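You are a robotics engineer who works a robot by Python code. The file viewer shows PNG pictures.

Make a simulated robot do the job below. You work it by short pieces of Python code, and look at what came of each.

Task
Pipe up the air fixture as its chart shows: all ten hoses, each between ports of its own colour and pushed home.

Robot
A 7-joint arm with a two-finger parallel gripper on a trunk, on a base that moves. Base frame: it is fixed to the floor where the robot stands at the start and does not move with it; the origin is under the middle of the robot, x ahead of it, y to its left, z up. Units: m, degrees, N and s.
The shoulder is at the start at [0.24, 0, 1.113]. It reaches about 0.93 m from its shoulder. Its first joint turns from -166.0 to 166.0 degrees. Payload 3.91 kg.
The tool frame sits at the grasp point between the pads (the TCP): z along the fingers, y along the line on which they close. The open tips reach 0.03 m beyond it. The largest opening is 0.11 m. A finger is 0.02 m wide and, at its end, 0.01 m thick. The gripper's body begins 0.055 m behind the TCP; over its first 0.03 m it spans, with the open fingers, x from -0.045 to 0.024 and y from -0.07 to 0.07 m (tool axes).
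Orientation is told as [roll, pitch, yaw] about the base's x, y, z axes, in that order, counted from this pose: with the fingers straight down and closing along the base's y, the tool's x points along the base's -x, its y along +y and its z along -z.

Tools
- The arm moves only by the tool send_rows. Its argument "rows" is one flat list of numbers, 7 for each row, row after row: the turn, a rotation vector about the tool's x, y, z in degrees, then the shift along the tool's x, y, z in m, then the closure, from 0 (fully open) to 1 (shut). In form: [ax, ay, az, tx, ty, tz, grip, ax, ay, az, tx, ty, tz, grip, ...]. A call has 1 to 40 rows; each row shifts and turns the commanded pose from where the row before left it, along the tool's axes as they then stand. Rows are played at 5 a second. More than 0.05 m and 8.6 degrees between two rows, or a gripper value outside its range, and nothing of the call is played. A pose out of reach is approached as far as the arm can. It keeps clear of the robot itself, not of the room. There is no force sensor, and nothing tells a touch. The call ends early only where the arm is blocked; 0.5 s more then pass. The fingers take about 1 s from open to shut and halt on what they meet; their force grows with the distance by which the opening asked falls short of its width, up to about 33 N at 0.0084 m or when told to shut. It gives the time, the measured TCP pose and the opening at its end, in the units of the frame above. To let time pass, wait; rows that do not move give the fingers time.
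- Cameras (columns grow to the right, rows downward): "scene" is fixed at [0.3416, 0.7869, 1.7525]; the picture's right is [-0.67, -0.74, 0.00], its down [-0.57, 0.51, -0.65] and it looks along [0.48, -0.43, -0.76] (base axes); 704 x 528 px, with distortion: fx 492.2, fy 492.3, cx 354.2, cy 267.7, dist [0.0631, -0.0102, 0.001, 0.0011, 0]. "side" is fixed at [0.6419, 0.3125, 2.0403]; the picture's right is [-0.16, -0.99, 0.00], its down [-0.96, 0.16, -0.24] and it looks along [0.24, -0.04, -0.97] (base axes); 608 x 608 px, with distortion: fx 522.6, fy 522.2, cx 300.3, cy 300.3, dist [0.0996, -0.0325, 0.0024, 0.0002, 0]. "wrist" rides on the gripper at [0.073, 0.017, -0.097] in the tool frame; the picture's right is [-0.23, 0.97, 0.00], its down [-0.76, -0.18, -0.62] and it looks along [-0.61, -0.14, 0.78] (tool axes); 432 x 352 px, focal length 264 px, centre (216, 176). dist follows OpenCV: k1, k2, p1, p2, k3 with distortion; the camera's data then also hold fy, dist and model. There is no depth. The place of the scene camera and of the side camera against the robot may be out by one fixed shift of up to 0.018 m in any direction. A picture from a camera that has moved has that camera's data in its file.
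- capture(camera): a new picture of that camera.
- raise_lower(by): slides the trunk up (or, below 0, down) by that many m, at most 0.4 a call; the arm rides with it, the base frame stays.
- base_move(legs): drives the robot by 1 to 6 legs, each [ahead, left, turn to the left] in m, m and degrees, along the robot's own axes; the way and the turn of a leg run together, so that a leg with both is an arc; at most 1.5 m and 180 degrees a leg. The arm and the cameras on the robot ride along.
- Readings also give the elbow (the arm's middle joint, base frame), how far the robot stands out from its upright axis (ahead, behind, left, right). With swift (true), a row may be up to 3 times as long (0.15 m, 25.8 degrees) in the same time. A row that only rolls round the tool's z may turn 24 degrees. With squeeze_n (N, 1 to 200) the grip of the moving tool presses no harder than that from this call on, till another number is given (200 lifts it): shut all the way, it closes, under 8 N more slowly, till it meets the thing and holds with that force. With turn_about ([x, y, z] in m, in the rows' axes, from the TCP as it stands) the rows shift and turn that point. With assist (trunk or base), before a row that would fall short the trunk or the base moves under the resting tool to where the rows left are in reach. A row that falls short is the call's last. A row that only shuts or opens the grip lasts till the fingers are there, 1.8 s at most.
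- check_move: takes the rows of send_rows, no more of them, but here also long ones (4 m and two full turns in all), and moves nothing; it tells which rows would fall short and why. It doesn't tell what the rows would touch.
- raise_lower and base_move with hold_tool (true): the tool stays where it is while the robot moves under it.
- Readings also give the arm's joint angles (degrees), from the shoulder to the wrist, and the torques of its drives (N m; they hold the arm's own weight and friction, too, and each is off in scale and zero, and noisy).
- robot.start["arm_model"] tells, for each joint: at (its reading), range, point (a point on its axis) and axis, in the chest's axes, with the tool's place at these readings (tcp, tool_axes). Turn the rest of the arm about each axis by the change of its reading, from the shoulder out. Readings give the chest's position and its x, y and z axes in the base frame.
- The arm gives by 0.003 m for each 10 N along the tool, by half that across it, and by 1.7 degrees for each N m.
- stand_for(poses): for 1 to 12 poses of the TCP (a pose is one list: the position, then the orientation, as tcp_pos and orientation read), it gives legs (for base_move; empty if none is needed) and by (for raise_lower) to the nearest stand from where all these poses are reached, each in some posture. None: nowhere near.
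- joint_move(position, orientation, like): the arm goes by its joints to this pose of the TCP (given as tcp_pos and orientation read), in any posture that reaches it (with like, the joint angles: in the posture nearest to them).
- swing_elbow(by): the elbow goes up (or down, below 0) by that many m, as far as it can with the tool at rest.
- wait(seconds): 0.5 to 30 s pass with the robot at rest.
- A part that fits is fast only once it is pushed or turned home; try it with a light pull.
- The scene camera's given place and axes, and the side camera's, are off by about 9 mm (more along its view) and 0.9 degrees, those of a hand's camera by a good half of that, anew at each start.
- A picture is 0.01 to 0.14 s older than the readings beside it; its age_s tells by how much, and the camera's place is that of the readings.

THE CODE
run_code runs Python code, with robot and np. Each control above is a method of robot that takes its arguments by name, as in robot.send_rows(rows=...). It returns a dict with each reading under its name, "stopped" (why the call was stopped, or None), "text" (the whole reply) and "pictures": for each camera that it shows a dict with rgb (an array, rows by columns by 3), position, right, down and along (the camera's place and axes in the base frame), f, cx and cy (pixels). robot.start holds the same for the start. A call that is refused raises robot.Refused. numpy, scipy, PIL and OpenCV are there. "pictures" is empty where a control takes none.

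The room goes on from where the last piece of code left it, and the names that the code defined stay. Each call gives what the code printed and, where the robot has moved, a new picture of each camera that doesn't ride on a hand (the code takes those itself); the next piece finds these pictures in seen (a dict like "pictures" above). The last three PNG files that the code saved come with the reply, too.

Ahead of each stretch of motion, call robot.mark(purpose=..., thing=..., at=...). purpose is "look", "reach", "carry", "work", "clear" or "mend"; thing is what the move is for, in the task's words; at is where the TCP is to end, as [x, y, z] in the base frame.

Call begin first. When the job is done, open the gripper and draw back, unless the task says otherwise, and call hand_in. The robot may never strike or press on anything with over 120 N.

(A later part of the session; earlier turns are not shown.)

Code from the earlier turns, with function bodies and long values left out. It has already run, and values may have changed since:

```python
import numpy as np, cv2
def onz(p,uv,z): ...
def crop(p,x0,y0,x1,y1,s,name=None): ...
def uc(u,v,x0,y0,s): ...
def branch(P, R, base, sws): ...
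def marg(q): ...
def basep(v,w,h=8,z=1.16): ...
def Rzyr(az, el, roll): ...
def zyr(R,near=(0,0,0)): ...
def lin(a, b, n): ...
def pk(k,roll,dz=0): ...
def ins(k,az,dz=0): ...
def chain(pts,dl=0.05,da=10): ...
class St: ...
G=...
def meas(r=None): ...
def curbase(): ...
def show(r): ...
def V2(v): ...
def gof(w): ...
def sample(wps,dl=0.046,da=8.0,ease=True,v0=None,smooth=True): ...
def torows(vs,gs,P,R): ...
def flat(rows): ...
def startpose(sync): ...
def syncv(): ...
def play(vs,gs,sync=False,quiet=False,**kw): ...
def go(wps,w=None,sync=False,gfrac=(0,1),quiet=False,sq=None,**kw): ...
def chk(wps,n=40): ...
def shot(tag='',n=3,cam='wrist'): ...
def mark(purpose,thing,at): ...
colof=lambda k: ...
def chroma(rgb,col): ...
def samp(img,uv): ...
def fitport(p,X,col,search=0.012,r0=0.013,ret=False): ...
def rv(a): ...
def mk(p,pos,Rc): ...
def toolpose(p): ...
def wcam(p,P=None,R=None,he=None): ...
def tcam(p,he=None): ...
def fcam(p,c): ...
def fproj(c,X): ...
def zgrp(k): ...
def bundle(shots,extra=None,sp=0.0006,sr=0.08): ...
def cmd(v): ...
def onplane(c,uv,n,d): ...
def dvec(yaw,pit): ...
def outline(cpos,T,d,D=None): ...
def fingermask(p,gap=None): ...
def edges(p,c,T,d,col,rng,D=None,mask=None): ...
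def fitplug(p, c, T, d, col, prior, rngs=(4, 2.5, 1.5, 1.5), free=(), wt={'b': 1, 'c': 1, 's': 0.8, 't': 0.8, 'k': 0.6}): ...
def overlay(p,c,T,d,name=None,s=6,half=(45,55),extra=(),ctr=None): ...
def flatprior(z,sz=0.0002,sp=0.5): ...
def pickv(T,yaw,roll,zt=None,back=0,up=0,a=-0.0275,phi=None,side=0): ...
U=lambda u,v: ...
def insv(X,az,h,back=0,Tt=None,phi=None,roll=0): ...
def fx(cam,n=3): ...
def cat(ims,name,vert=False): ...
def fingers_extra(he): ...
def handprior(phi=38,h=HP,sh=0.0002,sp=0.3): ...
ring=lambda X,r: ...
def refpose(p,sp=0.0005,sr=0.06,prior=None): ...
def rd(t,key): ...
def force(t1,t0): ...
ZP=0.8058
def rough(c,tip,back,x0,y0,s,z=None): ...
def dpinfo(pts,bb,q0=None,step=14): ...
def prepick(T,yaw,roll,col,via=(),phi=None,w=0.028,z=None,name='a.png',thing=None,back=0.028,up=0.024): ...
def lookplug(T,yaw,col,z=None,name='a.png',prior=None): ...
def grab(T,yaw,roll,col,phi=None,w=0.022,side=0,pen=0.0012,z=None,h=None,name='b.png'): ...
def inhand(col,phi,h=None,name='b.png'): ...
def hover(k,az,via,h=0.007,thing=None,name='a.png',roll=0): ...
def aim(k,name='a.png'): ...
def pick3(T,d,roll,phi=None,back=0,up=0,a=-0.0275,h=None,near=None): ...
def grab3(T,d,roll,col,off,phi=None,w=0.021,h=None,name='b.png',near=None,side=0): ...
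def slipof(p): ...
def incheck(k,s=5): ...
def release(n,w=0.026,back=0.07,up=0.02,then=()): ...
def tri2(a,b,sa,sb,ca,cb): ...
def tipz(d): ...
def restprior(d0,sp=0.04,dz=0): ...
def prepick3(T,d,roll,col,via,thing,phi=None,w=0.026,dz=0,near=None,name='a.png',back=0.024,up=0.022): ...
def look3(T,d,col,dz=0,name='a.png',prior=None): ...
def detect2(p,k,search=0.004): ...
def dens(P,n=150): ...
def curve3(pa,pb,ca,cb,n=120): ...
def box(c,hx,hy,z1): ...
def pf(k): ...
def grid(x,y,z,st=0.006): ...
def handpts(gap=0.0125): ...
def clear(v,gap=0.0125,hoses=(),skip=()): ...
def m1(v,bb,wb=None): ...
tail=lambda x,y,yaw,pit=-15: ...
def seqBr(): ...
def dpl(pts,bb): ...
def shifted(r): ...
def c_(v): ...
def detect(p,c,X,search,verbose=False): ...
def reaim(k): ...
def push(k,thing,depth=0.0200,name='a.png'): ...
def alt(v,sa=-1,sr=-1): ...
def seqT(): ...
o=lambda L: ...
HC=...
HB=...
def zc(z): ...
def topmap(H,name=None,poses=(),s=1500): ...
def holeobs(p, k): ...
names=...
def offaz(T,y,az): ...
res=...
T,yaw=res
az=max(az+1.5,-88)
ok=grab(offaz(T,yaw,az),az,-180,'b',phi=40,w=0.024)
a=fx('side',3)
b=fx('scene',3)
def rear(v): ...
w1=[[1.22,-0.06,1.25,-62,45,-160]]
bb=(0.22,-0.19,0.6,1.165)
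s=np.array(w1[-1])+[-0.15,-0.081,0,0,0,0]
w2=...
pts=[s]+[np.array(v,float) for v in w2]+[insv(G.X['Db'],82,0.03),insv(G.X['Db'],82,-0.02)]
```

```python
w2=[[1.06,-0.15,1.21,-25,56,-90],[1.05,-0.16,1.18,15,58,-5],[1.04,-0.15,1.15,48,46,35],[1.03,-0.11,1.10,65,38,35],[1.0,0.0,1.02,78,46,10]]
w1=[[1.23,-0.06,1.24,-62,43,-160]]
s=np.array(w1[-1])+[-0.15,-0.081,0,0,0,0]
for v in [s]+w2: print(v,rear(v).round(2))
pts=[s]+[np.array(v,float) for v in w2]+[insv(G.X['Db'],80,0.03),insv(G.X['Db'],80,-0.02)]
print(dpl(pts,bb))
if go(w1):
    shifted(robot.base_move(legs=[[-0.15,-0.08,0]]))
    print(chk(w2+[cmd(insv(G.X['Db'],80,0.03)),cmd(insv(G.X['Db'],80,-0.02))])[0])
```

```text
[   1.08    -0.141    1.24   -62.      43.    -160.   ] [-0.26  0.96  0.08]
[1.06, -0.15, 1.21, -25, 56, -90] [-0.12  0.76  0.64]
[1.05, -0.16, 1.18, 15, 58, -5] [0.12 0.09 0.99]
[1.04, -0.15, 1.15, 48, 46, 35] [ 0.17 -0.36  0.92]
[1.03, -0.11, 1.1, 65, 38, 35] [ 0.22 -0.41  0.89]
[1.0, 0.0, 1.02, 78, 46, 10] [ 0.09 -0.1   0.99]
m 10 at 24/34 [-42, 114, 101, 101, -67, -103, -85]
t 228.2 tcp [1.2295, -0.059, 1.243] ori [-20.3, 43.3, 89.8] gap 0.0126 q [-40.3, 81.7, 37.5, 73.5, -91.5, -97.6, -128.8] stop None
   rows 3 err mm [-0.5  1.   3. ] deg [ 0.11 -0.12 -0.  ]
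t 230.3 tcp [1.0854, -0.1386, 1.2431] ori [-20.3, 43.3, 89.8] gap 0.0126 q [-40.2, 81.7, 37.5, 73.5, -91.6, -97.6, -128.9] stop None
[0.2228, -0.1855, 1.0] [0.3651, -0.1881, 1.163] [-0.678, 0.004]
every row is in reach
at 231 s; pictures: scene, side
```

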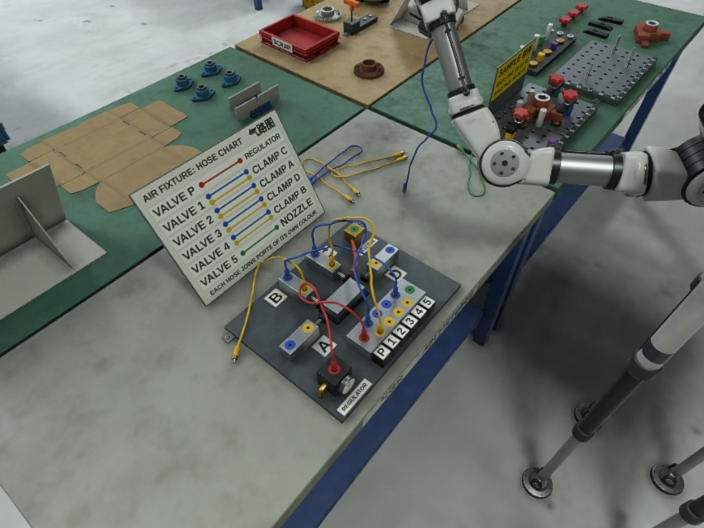

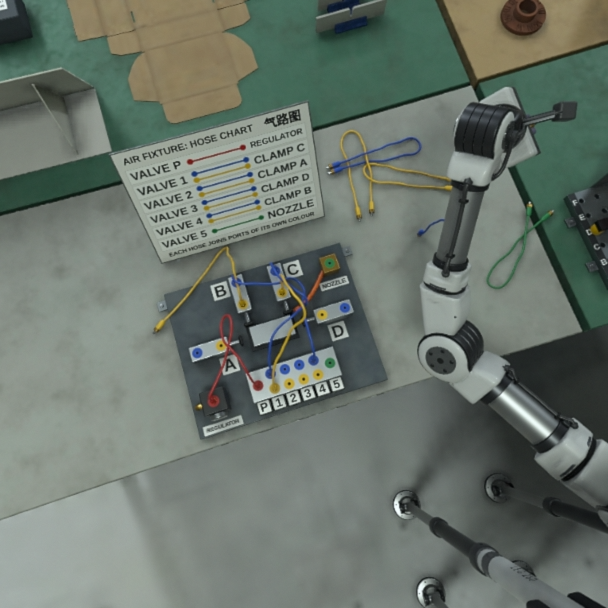

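```python
go(w2)
a=fx('side',2); b=fx('scene',2)
cat([crop(a,300,150,500,350,4),crop(b,300,100,500,300,4)],'a.png')
```

```text
t 238.2 tcp [1.0033, -0.001, 1.0202] ori [9.4, -43.0, 64.3] gap 0.0126 q [-53.8, 104.1, 100.7, 101.2, -65.3, -101.2, -112.5] stop None
   rows 25 err mm [ 3.3 -1.   0.2] deg [-0.19 -0.01 -0.01]
at 238 s; pictures: scene, side, a.png
```

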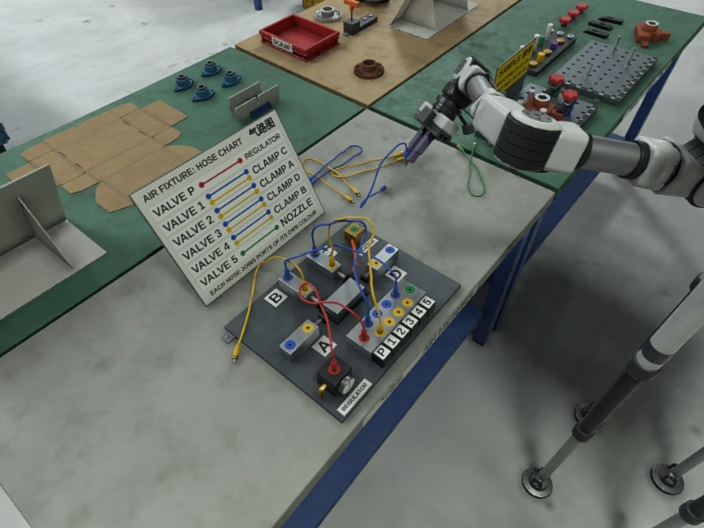

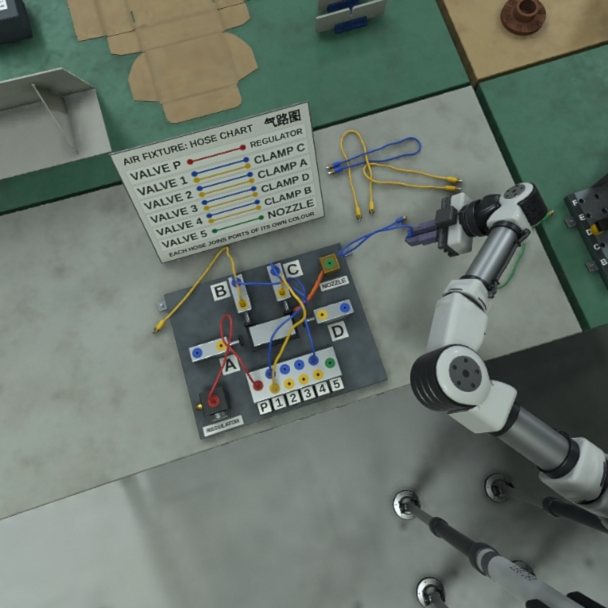

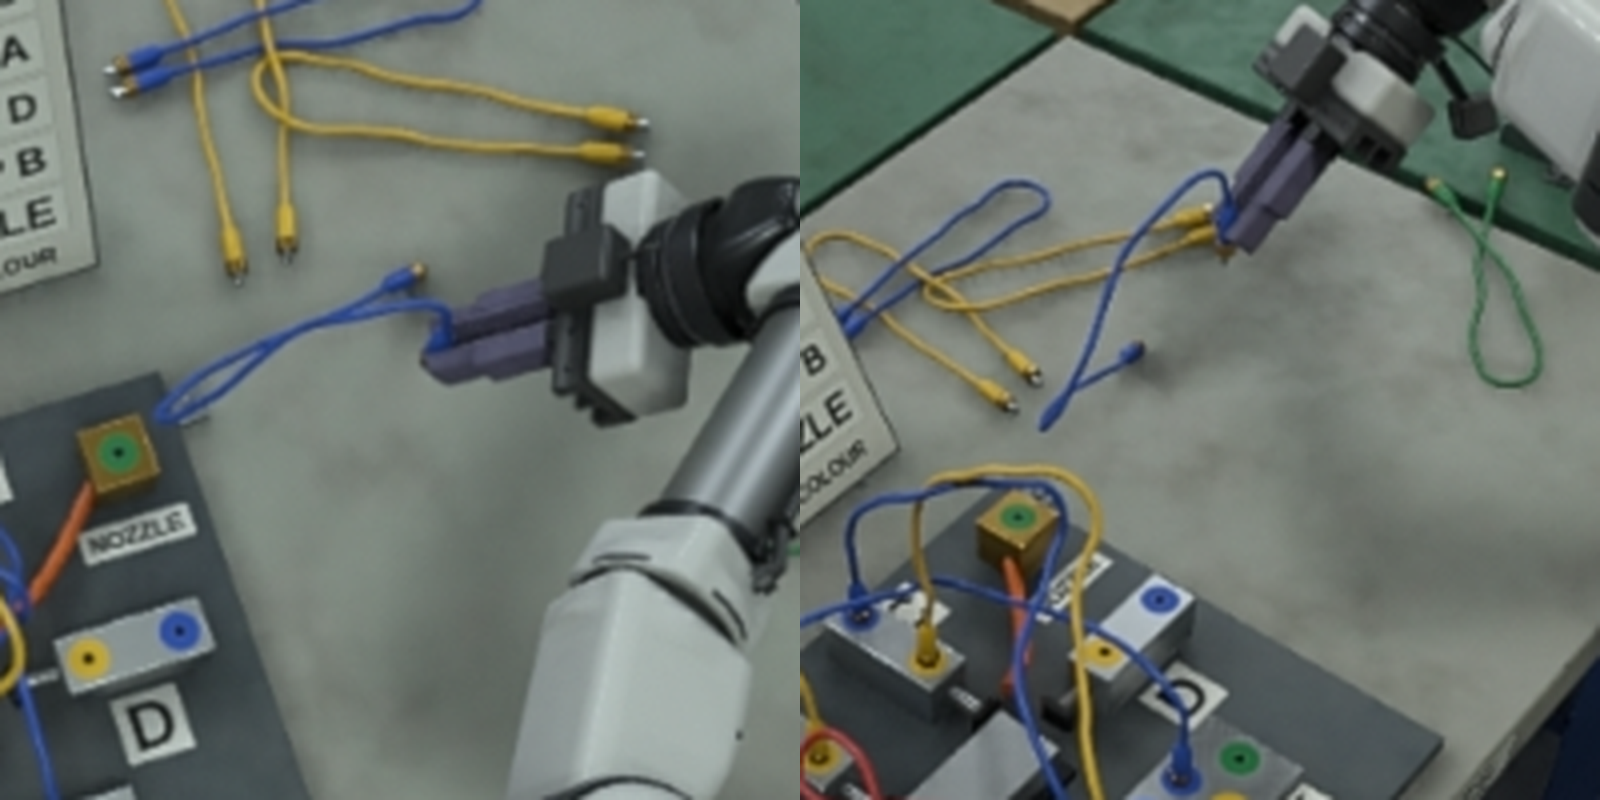

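```python
p=hover('Db',80,[[0.935,0.07,0.97,80,49,3]],h=0.009)
```

```text
t 240.0 tcp [0.9118, 0.1414, 0.901] ori [0.1, -39.8, 79.8] gap 0.0126 q [-75.1, 95.9, 110.0, 108.1, -52.6, -86.8, -119.1] stop None
   rows 6 err mm [2.3 0.3 1. ] deg [-0.18  0.11 -0.14]
seen {'5': (53, np.float64(12.09)), 'Db': (72, np.float64(12.01)), 'N': (69, np.float64(12.07))} pose corr [ 0.9 -1.3 -0.6] pose-cmd [ 4.  -1.9  1.2]
tip-port mm [ 1.99 -2.04  9.15] slip [-0.08 -0.03 -0.33] {'b': (0, None), 'c': (4, 0.02), 's': (4, 0.14), 't': (9, -0.11), 'k': (7, 0.18)}
Traceback (most recent call last):
  File "code112", line 1, in <module>
    p=hover('Db',80,[[0.935,0.07,0.97,80,49,3]],h=0.009)
  File "code34", line 24, in hover
    return aim(k,name)
  File "code34", line 31, in aim
    im=overlay(p,wcam(p),P+R@G.Tt,R@G.dt,None,s=5,half=(60,50),extra=[(ring(X,0.0121),(0,255,0))],ctr=fproj(wcam(p),X+[0,0,0.01])[0])
                                                                       ~~~~^^^^^^^^^^
  File "code26", line 16, in <lambda>
    th=np.linspace(0,2*np.pi,40); ring=lambda X,r: X+r*np.c_[np.cos(th),np.sin(th),0*th]
                                                       ~~~~~^^^^^^^^^^^^^^^^^^^^^^^^^^^^
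ValueError: all the input array dimensions except for the concatenation axis must match exactly, but along dimension 0, the array at index 0 has size 3 and the array at index 2 has size 0
at 240 s; pictures: scene, side
```

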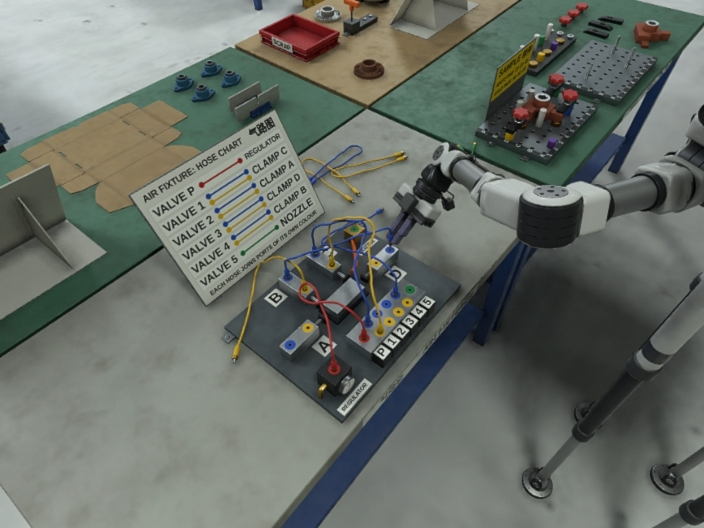

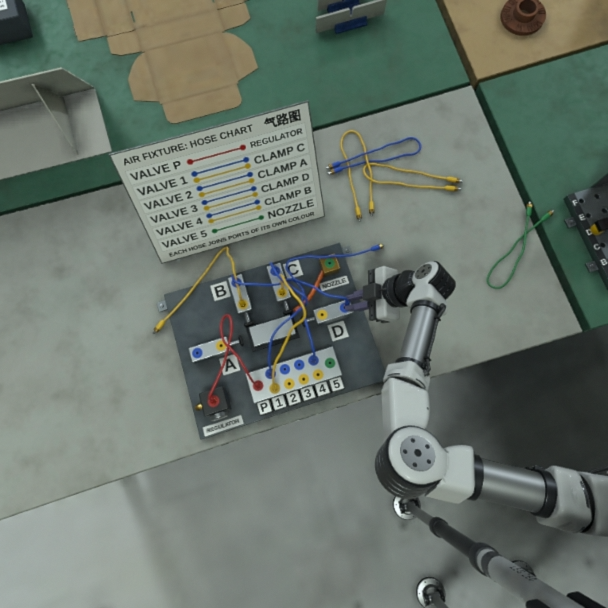

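```python
def ring(X,r):
    t_=np.linspace(0,2*np.pi,40); return X+r*np.c_[np.cos(t_),np.sin(t_),0*t_]
import dis
used=set()
for k in names:
    f=globals()[k]
    def rec(c):
        for i in dis.get_instructions(c):
            if i.opname=='LOAD_GLOBAL': used.add(i.argval)
        for x in c.co_consts:
            if hasattr(x,'co_code'): rec(x)
    rec(f.__code__)
import builtins
print(sorted(u for u in used if u not in names and not hasattr(builtins,u)))
p=aim('Db')
a=fx('side',2); b=fx('scene',2)
cat([crop(a,250,210,400,360,5.3),crop(b,290,170,440,320,5.3)],'b.png')
```

```text
['BOX', 'CORNER', 'DIM', 'EOFF', 'FO', 'FO_', 'FR', 'G', 'HP', 'Image', 'ImageDraw', 'JA', 'JAT', 'JP', 'JR', 'KEYS', 'NOMP', 'NOMR', 'PHI', 'PL', 'PT', 'PT1', 'PU2', 'PchipInterpolator', 'RD', 'Rot', 'SC', 'SD', 'SW', 'T', 'T0R', 'T0p', 'T2', 'Tt_', 'ZP', 'ZT', 'cv2', 'd2', 'gaussian_filter1d', 'json', 'least_squares', 'map_coordinates', 'np', 'off', 'p', 're', 'robot', 'scp', 'sdp', 'yaw', 'yw']
seen {'5': (53, np.float64(12.08)), 'Db': (72, np.float64(12.01)), 'N': (70, np.float64(12.07))} pose corr [ 0.9 -1.3 -0.6] pose-cmd [ 4.  -1.9  1.2]
tip-port mm [ 1.99 -2.05  9.16] slip [-0.08 -0.03 -0.34] {'b': (0, None), 'c': (4, 0.02), 's': (4, 0.14), 't': (9, -0.11), 'k': (7, 0.2)}
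at 240 s; pictures: a.png, b.png
```

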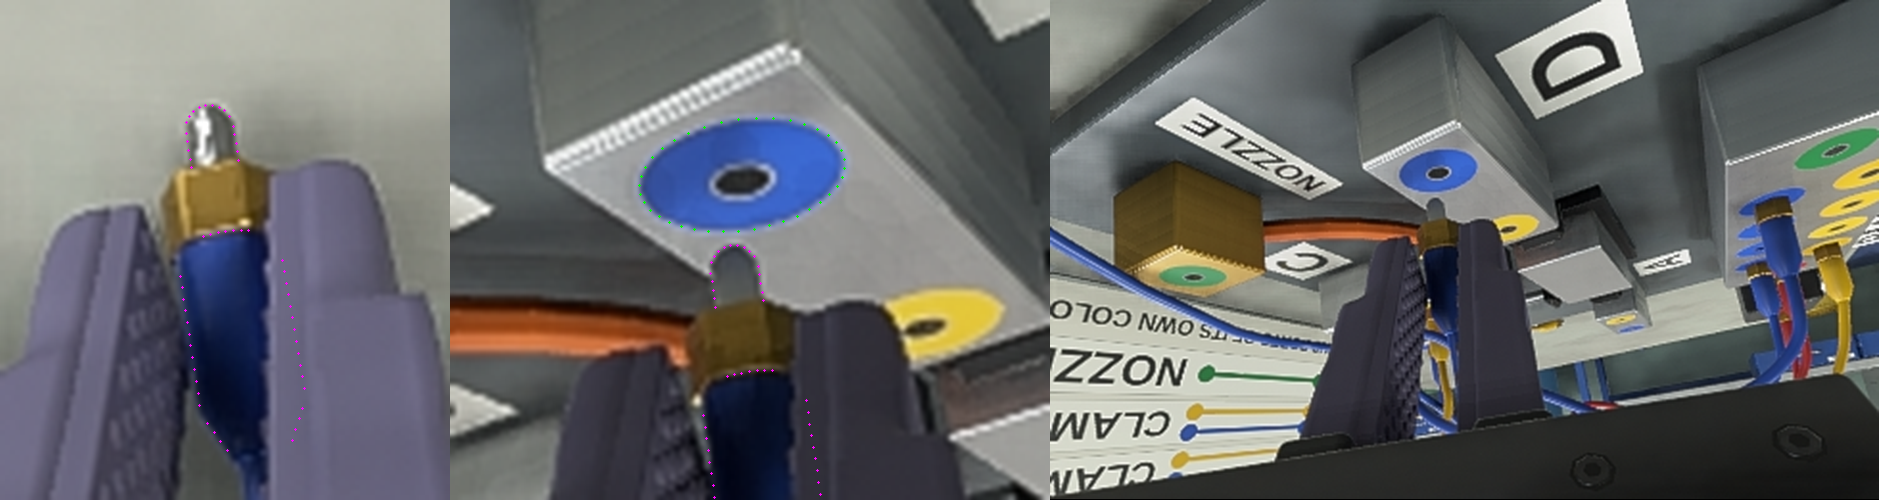

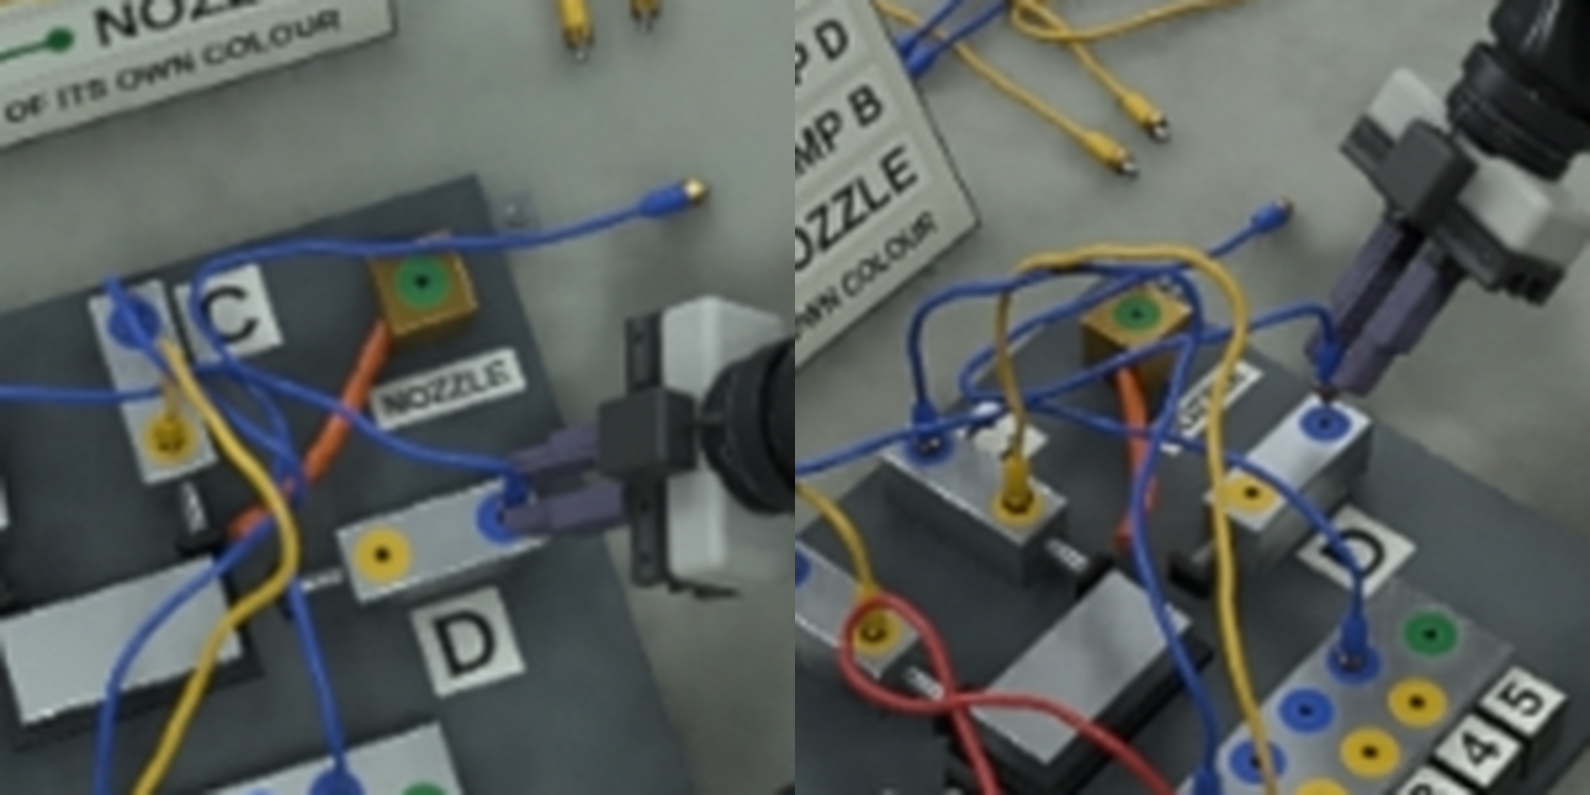

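```python
ok=push('Db','blue plug into clamp D'); print(ok,G.done)
a=fx('side',4); b=fx('scene',4); ca=(340,220,12); cb=(345,190,12)
cat([crop(a,340,220,400,280,12),crop(b,345,190,405,250,12)],'b.png')
```

```text
slip reading before -0.4 bias -0.5
  seen 1 tip-port mm [ 0.47  0.71 -9.7 ] slip mm -0.6 F [-5.8 -3.8 24. ] gap 0.0126
  hand at -10.30
  seen 1 tip-port mm [ 0.61  1.16 -9.92] slip mm -0.7 F [-0.3  0.6 -2.5] gap 0.0126
t 242.9 tcp [0.9109, 0.1419, 0.8806] ori [0.3, -39.7, 79.8] gap 0.0126 q [-74.8, 93.6, 111.9, 106.8, -50.3, -85.8, -119.6] stop None
  hand at -10.62
True {'Bb', 'Cy', '1y', 'Db', 'P', 'By', '1b', '4b', 'R', 'Cb'}
at 243 s; pictures: scene, side, a.png, b.png
```

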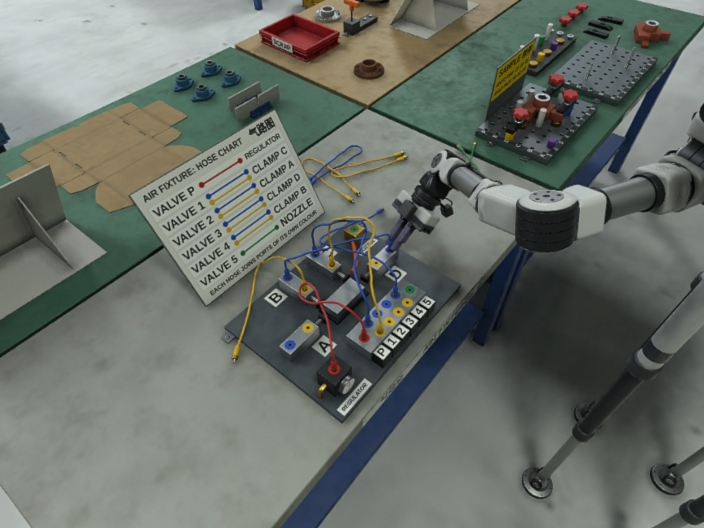

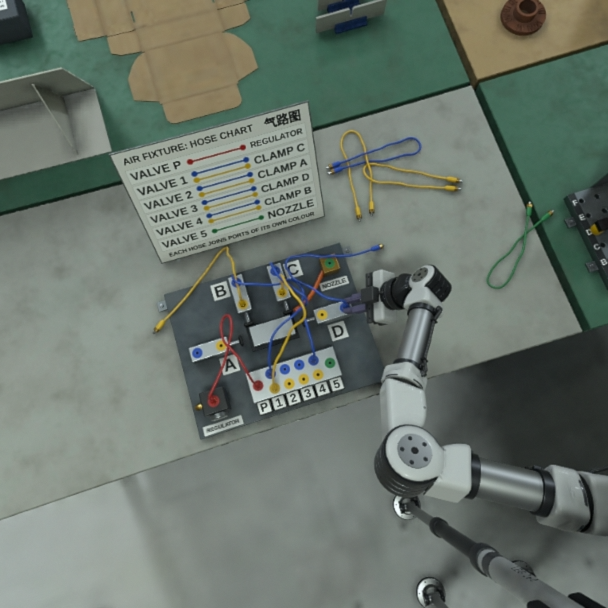

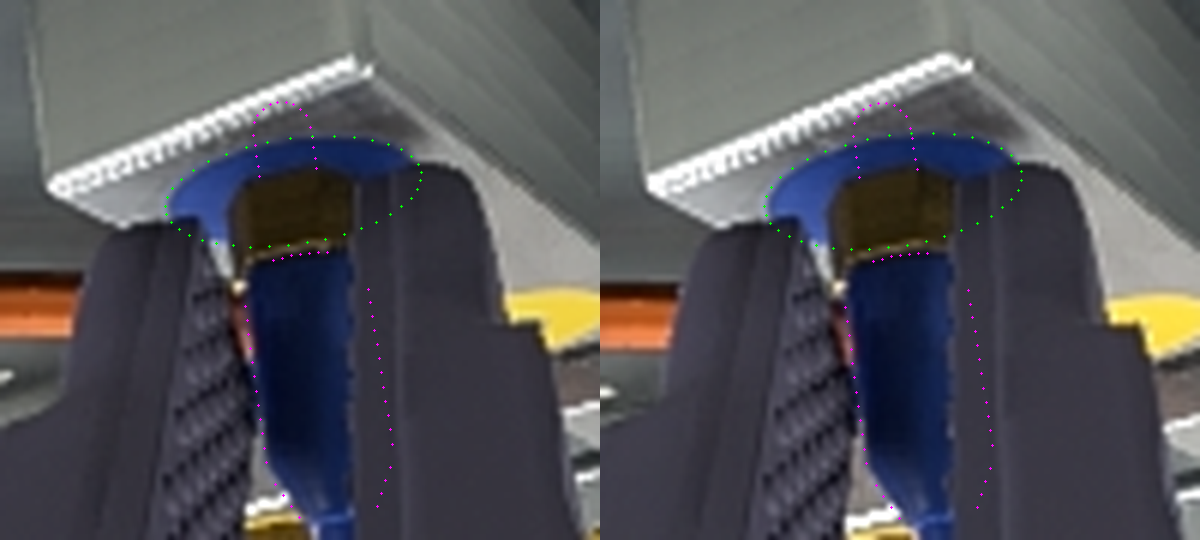

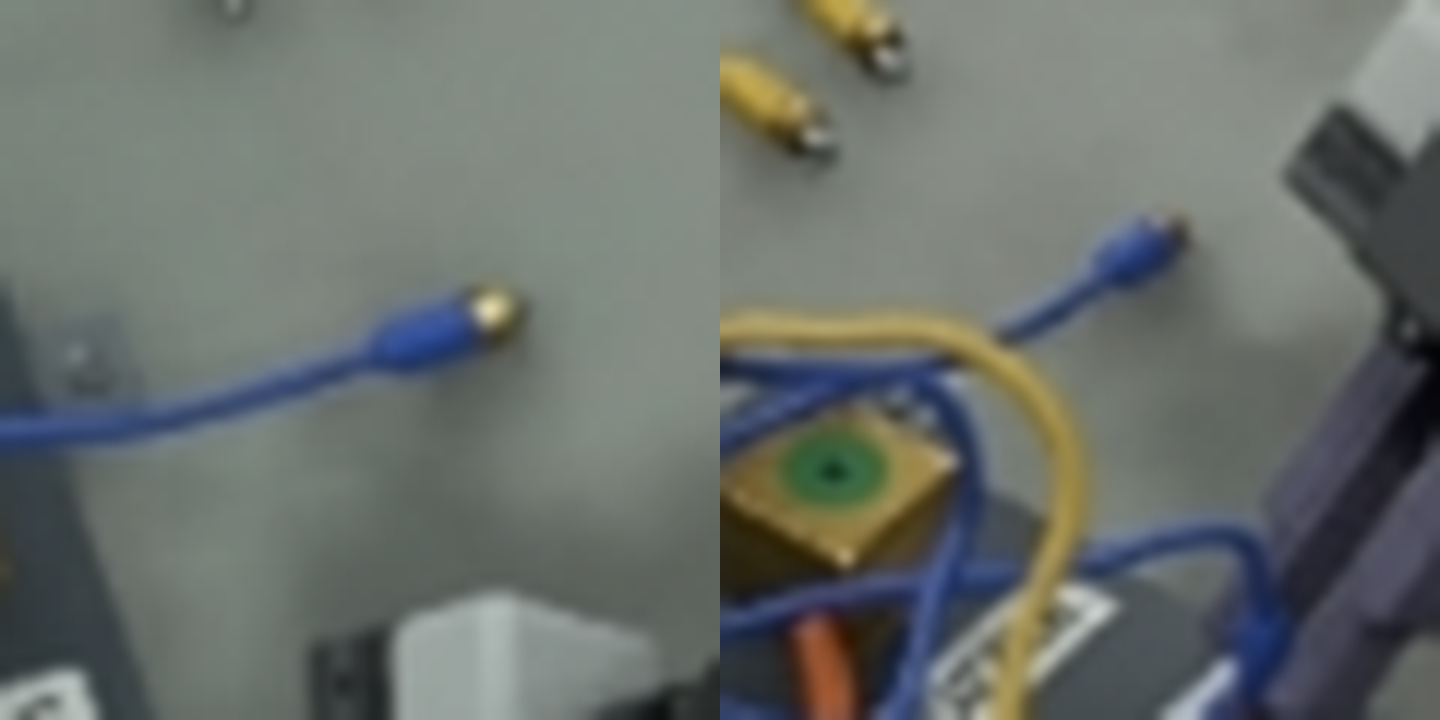

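```python
vn=G.v0+[0,0,G.n,0,0,0]; z_=V2(vn)[1][:,2]
mark('clear','blue plug in clamp D',vn[:3]-0.06*z_+[0,0,0.03])
release(G.n,w=0.026,back=0.06,up=0.03)
a=fx('side',4); b=fx('scene',4)
cat([crop(a,340,220,400,280,12),crop(b,345,190,405,250,12)],'b.png')
```

```text
t 244.7 tcp [0.9028, 0.1046, 0.9571] ori [0.2, -39.6, 79.7] gap 0.0268 q [-75.3, 99.8, 104.0, 114.3, -58.4, -93.0, -120.5] stop None
   rows 6 err mm [ 2.  -0.6  1.1] deg [-0.37  0.22 -0.17]
at 245 s; pictures: scene, side, b.png
```

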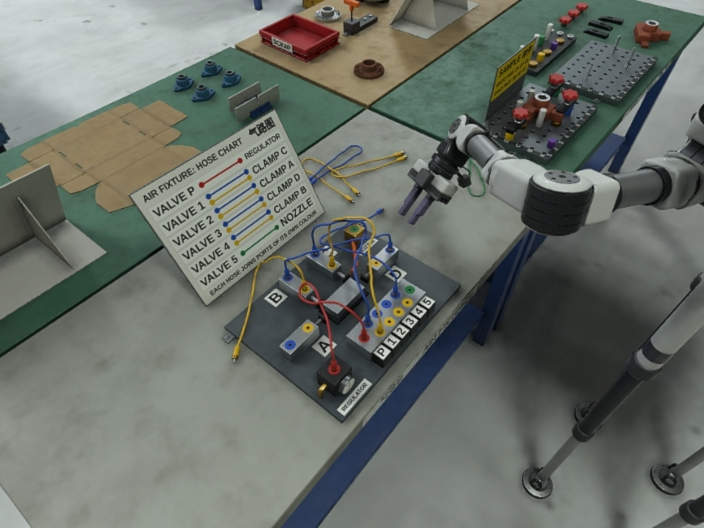

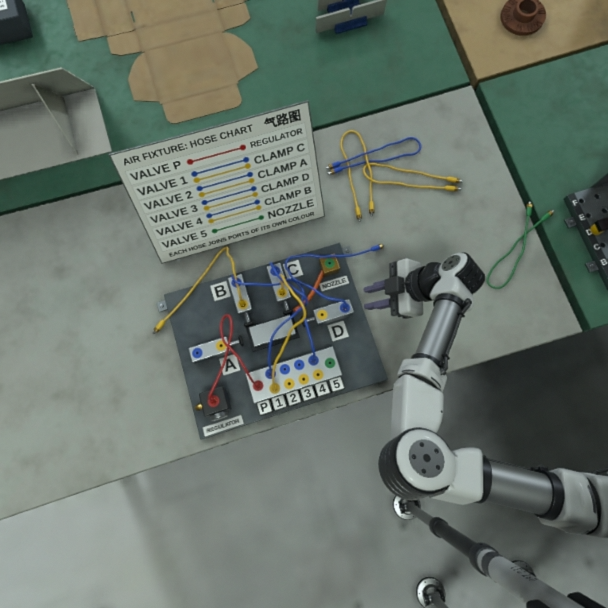

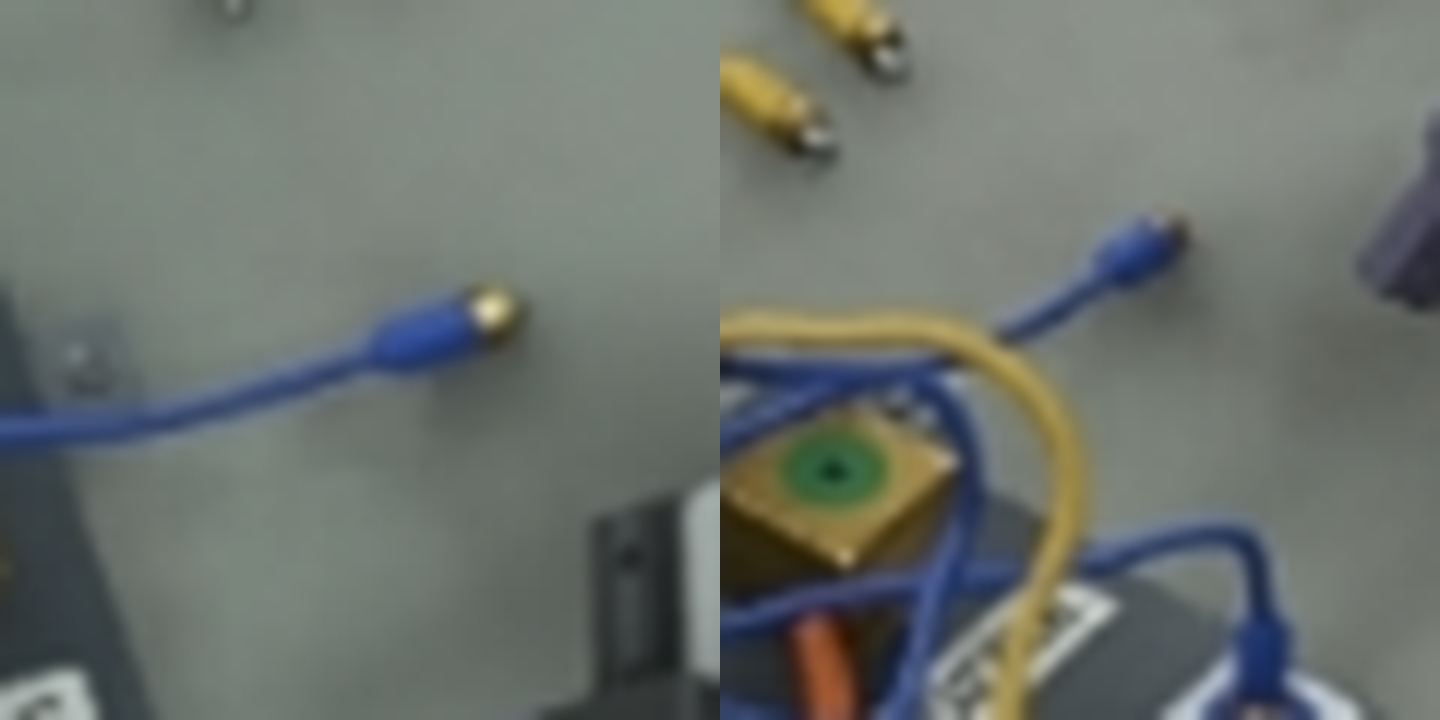

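```python
Cc,d=tri2(a,b,[(495,314),(372,352)],[(452,234),(376,273)],(340,220,12),(345,190,12))
Tn=Cc+0.0135*d; print(Tn,d,tipz(d))
# draw the plug model on both views for several pitches
for pit in (-20,-30,-40):
    dd=dvec(np.radians(-84),np.radians(pit)); cz=tipz(dd)-0.0135*dd[2]
    c1=onz(a,uc(495,314,340,220,12),cz); c2=onz(b,uc(452,234,345,190,12),cz)
    bz=tipz(dd)-0.043*dd[2]
    k1=onz(a,uc(372,352,340,220,12),bz); k2=onz(b,uc(376,273,345,190,12),bz)
    print(pit,c1,c2,np.linalg.norm(c1-k1),np.linalg.norm(c2-k2),np.degrees(np.arctan2(*(c1-k1)[1::-1])),np.degrees(np.arctan2(*(c2-k2)[1::-1])))
print(G.v)
```

```text
tip [1.0654 0.0372 0.8052] len 32.0 yaw -78.3 pitch -18.7 [ 0.1  0.1 -0.2 -0.  -0.2 -0.2  0.3  0.1]
[1.068  0.0247 0.8008] [ 0.1917 -0.9277 -0.3205] 0.8027681812941586
-20 [1.0652 0.0379 0.8071] [1.0635 0.0386 0.8071] 0.03140082571434456 0.0321212473608657 -75.95146114460165 -80.9592367835061
-30 [1.0648 0.0382 0.8082] [1.0628 0.0394 0.8082] 0.034357252904686275 0.037678359343248896 -73.60491360105563 -76.23743825560659
-40 [1.0643 0.0385 0.8097] [1.0616 0.0406 0.8097] 0.03739333552126678 0.043000230943198145 -71.64510269546302 -72.86002201859674
[ 0.9008  0.1052  0.956  80.     50.      0.    ]
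at 245 s; pictures: none, as the robot has not moved
```

```python
G.v=alt(G.v)
d=dvec(np.radians(-78),np.radians(-20)); Tn=np.array([1.0675,0.0255,tipz(d)])
via=[[0.98,0.10,0.96,-90,92,-180]]
vv=pick3(Tn,d,-180,38); print(G.v,vv,clear(vv,0.026))
t=chk(via+[cmd(pick3(Tn,d,-180,38,back=0.05,up=0.06)),cmd(vv)])[0]; print(t)
if t.startswith('every'):
    res=prepick3(Tn,d,-180,'b',via,'blue hose from clamp D, free end',phi=38)
```

```text
[   0.9008    0.1052    0.956  -100.      130.     -180.    ] [   1.0601    0.0602    0.8377  -78.       58.     -180.    ] {'fing': '7 bench', 'body': '31 box3', 'cam': '137 box3', 'wrist': '61 box3'}
every row is in reach
t 247.6 tcp [1.0593, 0.073, 0.8669] ori [-0.1, 32.0, 101.9] gap 0.0268 q [-54.9, 74.7, 80.5, 46.4, -104.6, -85.7, -89.5] stop None
   rows 12 err mm [ 4.3 -1.9  1.3] deg [ 0.02 -0.08 -0.05]
plug [1.067  0.0302 0.8022] yaw -73.6 pitch -21.2 {'b': (13, -0.03), 'c': (4, 0.14), 's': (8, 0.06), 't': (9, 0.03), 'k': (7, 0.06)} | free z 0.7993 pitch -20.1 | pose-cmd [ 4.4 -2.3  1.4]
at 248 s; pictures: scene, side, a.png
```

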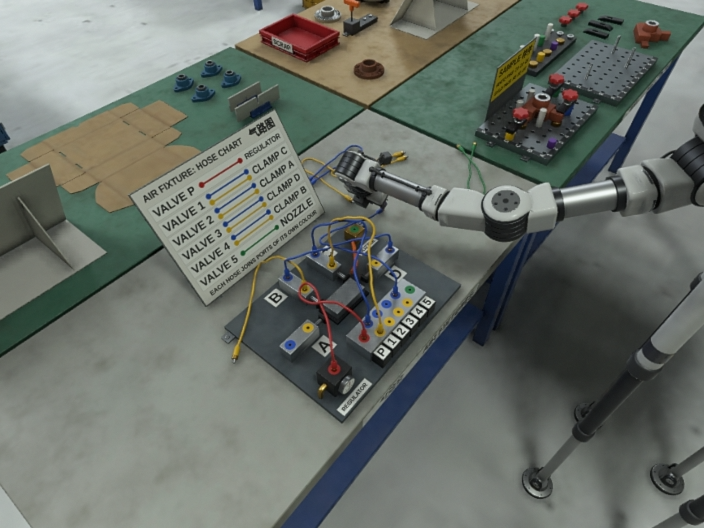

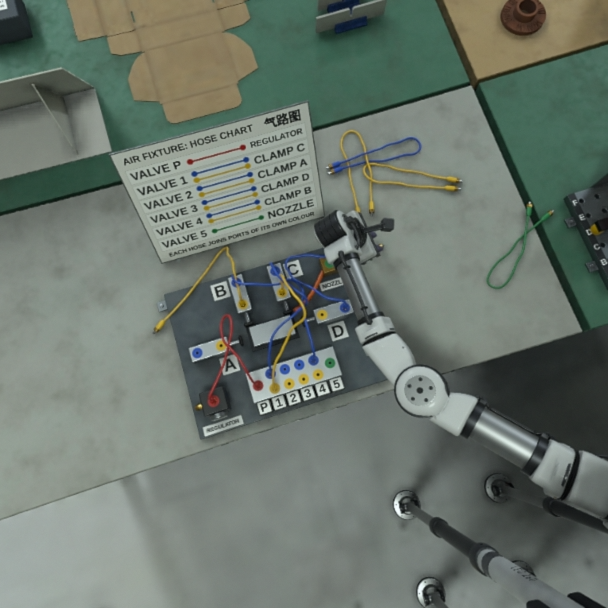

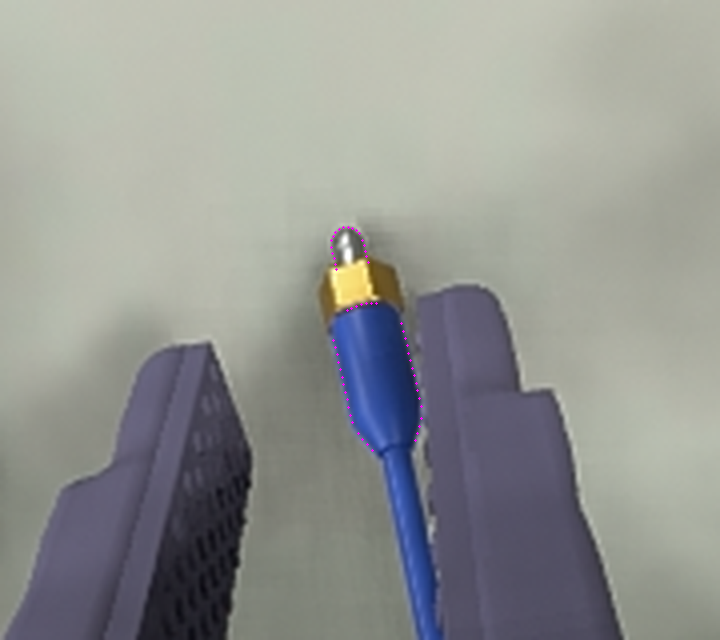

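```python
Tn,d=res
ok=grab3(Tn,d,-180,'b',0.7*G.preoff+0.3*G.off,phi=38,h=0.008,w=0.023); print(ok)
```

```text
t 249.6 tcp [1.056, 0.066, 0.8353] ori [0.0, 31.1, 106.6] gap 0.0124 q [-57.0, 71.6, 81.5, 50.5, -101.6, -81.0, -94.7] stop None
   rows 6 err mm [2.7 0.  0.6] deg [-0.25 -0.07  0.17]
h by pose 8.31
in hand [14.541  -0.2013 48.331 ] a 29.2 dy -0.003 {'b': (0, None), 'c': (2, 0.03), 's': (8, 0.01), 't': (9, 0.03), 'k': (7, 0.1)} gap 0.0124 pose-cmd [ 3.  -0.4  1.1] corner z 0.8045
free h 7.60 phi 38.8 {'b': (0, None), 'c': (2, 0.01), 's': (8, 0.02), 't': (9, 0.06), 'k': (7, 0.03)}
True
at 250 s; pictures: scene, side, b.png
```

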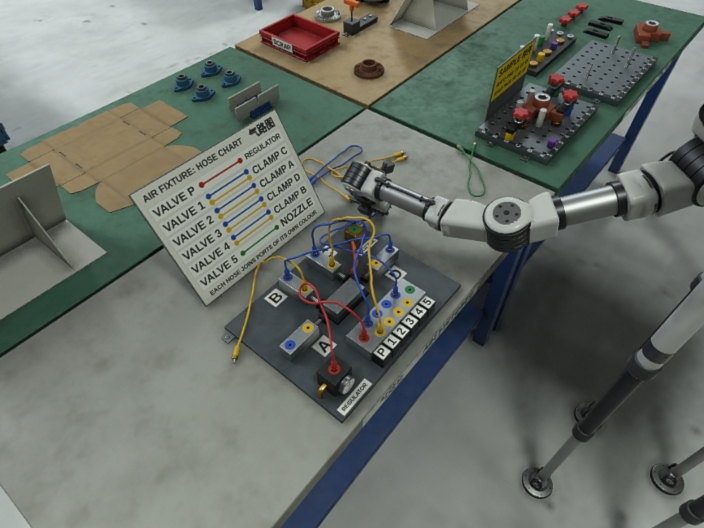

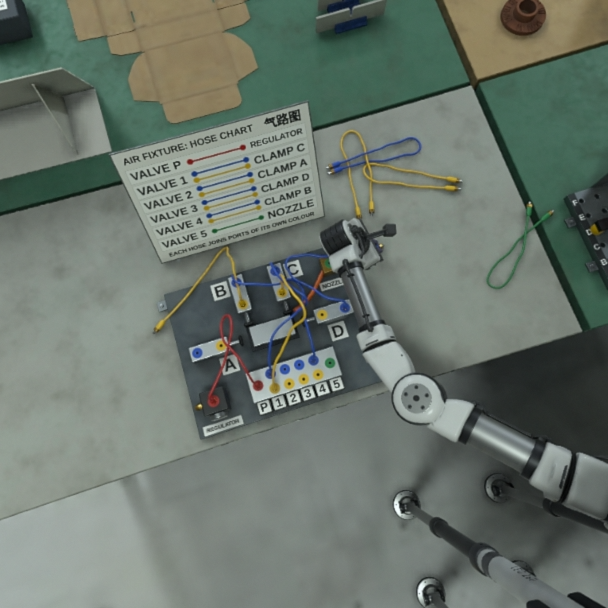

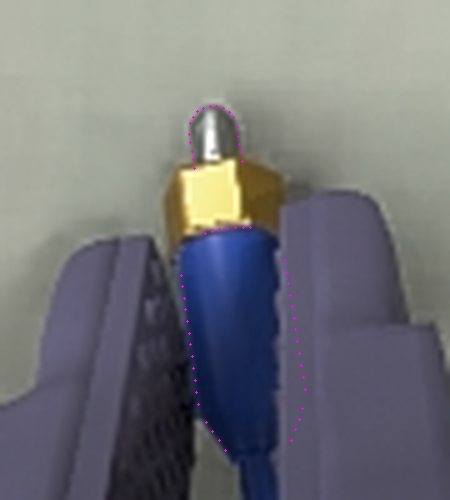

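```python
w1=[[1.05,0.06,0.92,-72,57,-180],[1.03,0.07,1.03,-50,54,-130],[0.99,0.11,1.08,-15,53,-55]]
bb=(0.105,-0.11,1.0,1.163); s=np.array(w1[-1])+[-0.118,0.076,0,0,0,0]
for az in (4,12,20): print(az,dpl([s,np.array([0.76,0.245,1.03,az-3,52,-12]),insv(G.X['3b'],az,0.04,back=0.03),insv(G.X['3b'],az,-0.02)],bb),clear(insv(G.X['3b'],az,-0.011),hoses=[HB,HC]))
t=chk(w1)[0]; print(t)
mark('carry','blue hose from clamp D to valve 3',insv(G.X['3b'],12,-0.01))
if t.startswith('every') and go(w1):
    shifted(robot.base_move(legs=[[-0.118,0.076,0]]))
a=fx('side',2); b=fx('scene',2)
cat([crop(a,200,220,400,420,4),crop(b,260,170,460,370,4)],'a.png')
```

```text
4 m 41 at 5/11 [-104, 75, 76, 113, -77, -71, -19] {'fing': '6 box0 h0:21 h1:43', 'body': '40 1y h0:50 h1:47', 'cam': '71 box1 h0:135 h1:127', 'wrist': '103 1y h0:129 h1:128'}
12 m 41 at 5/10 [-103, 75, 76, 116, -71, -73, -30] {'fing': '6 box0 h0:18 h1:45', 'body': '47 1y h0:46 h1:54', 'cam': '73 box1 h0:130 h1:135', 'wrist': '106 box1 h0:125 h1:134'}
20 m 41 at 5/10 [-103, 79, 79, 118, -67, -71, -42] {'fing': '6 box0 h0:15 h1:46', 'body': '45 4b h0:42 h1:61', 'cam': '71 box1 h0:126 h1:143', 'wrist': '105 box1 h0:122 h1:139'}
every row is in reach
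t 252.9 tcp [0.9936, 0.111, 1.0787] ori [-31.9, -20.2, 46.0] gap 0.0124 q [-83.5, 82.6, 71.1, 96.7, -87.5, -72.6, -50.4] stop None
   rows 14 err mm [ 3.6  1.  -1.3] deg [-0.13 -0.15  0.14]
t 254.6 tcp [0.8718, 0.1832, 1.0806] ori [-31.9, -20.2, 46.0] gap 0.0124 q [-83.5, 82.6, 71.1, 96.7, -87.5, -72.6, -50.4] stop None
[0.1007, -0.1169, 1.3] [0.2437, -0.1145, 1.1632] [-0.677, 0.005]
at 255 s; pictures: scene, side, a.png
```

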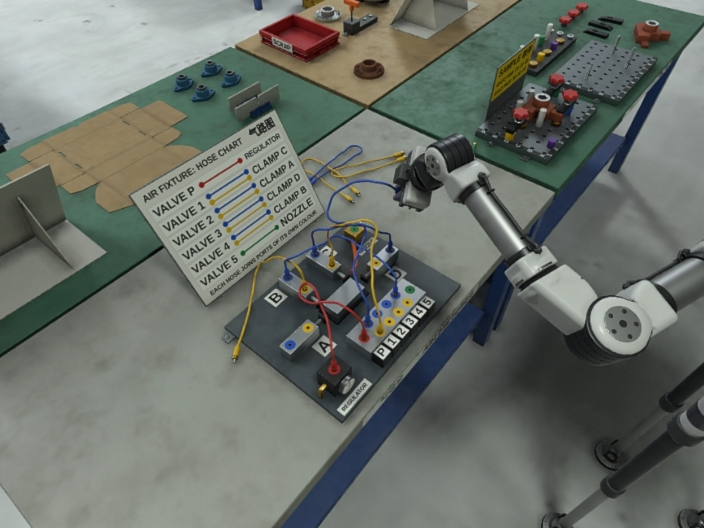

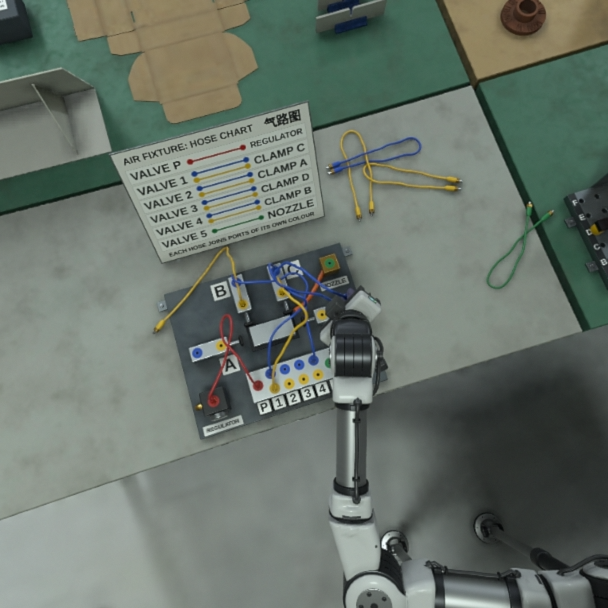

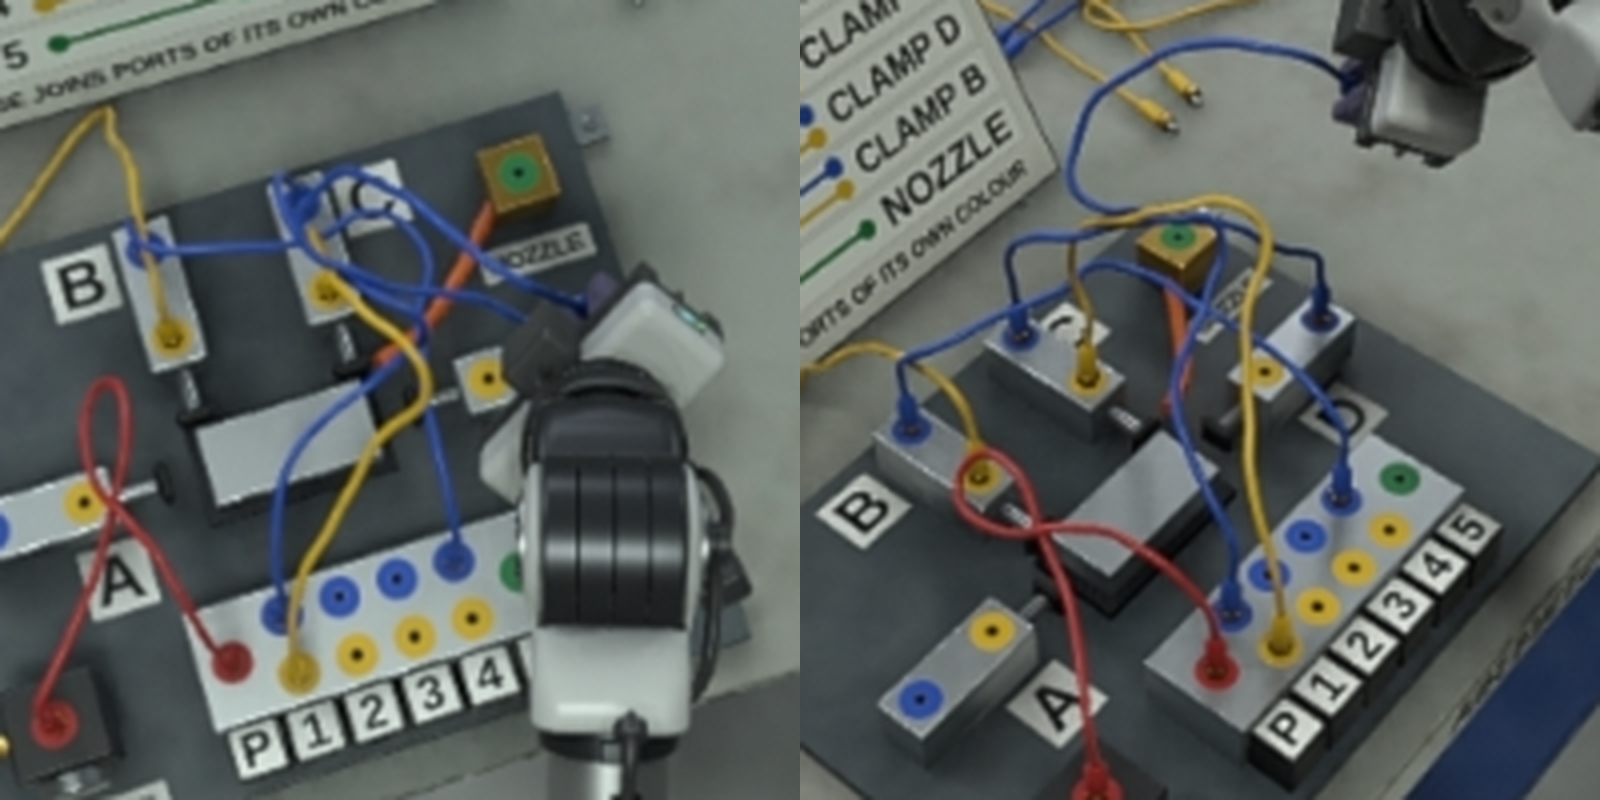

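```python
via=[[0.77,0.255,1.02,5,52,-12]]
t=chk(via+[cmd(insv(G.X['3b'],8,0.03)),cmd(insv(G.X['3b'],8,-0.022))])[0]; print(t)
if t.startswith('every'): p=hover('3b',8,via,h=0.009)
```

```text
every row is in reach
t 256.7 tcp [0.784, 0.2884, 0.9089] ori [0.3, -37.8, 7.9] gap 0.0124 q [-102.1, 71.3, 88.6, 102.7, -66.9, -57.8, -7.9] stop None
   rows 8 err mm [2.9 0.3 1.3] deg [0.21 0.23 0.08]
seen {'2b': (72, np.float64(11.74)), '3b': (72, np.float64(11.77)), '5': (72, np.float64(11.84)), '3y': (72, np.float64(11.86)), '4y': (72, np.float64(11.91))} pose corr [ 0.2 -0.7  0.2] pose-cmd [ 3.4 -0.4  1.8]
tip-port mm [ 1.18 -0.21  9.69] slip [ 0.08  0.31 -0.23] {'b': (0, None), 'c': (2, 0.02), 's': (0, None), 't': (1, -0.71), 'k': (7, 0.22)}
at 257 s; pictures: scene, side, a.png
```

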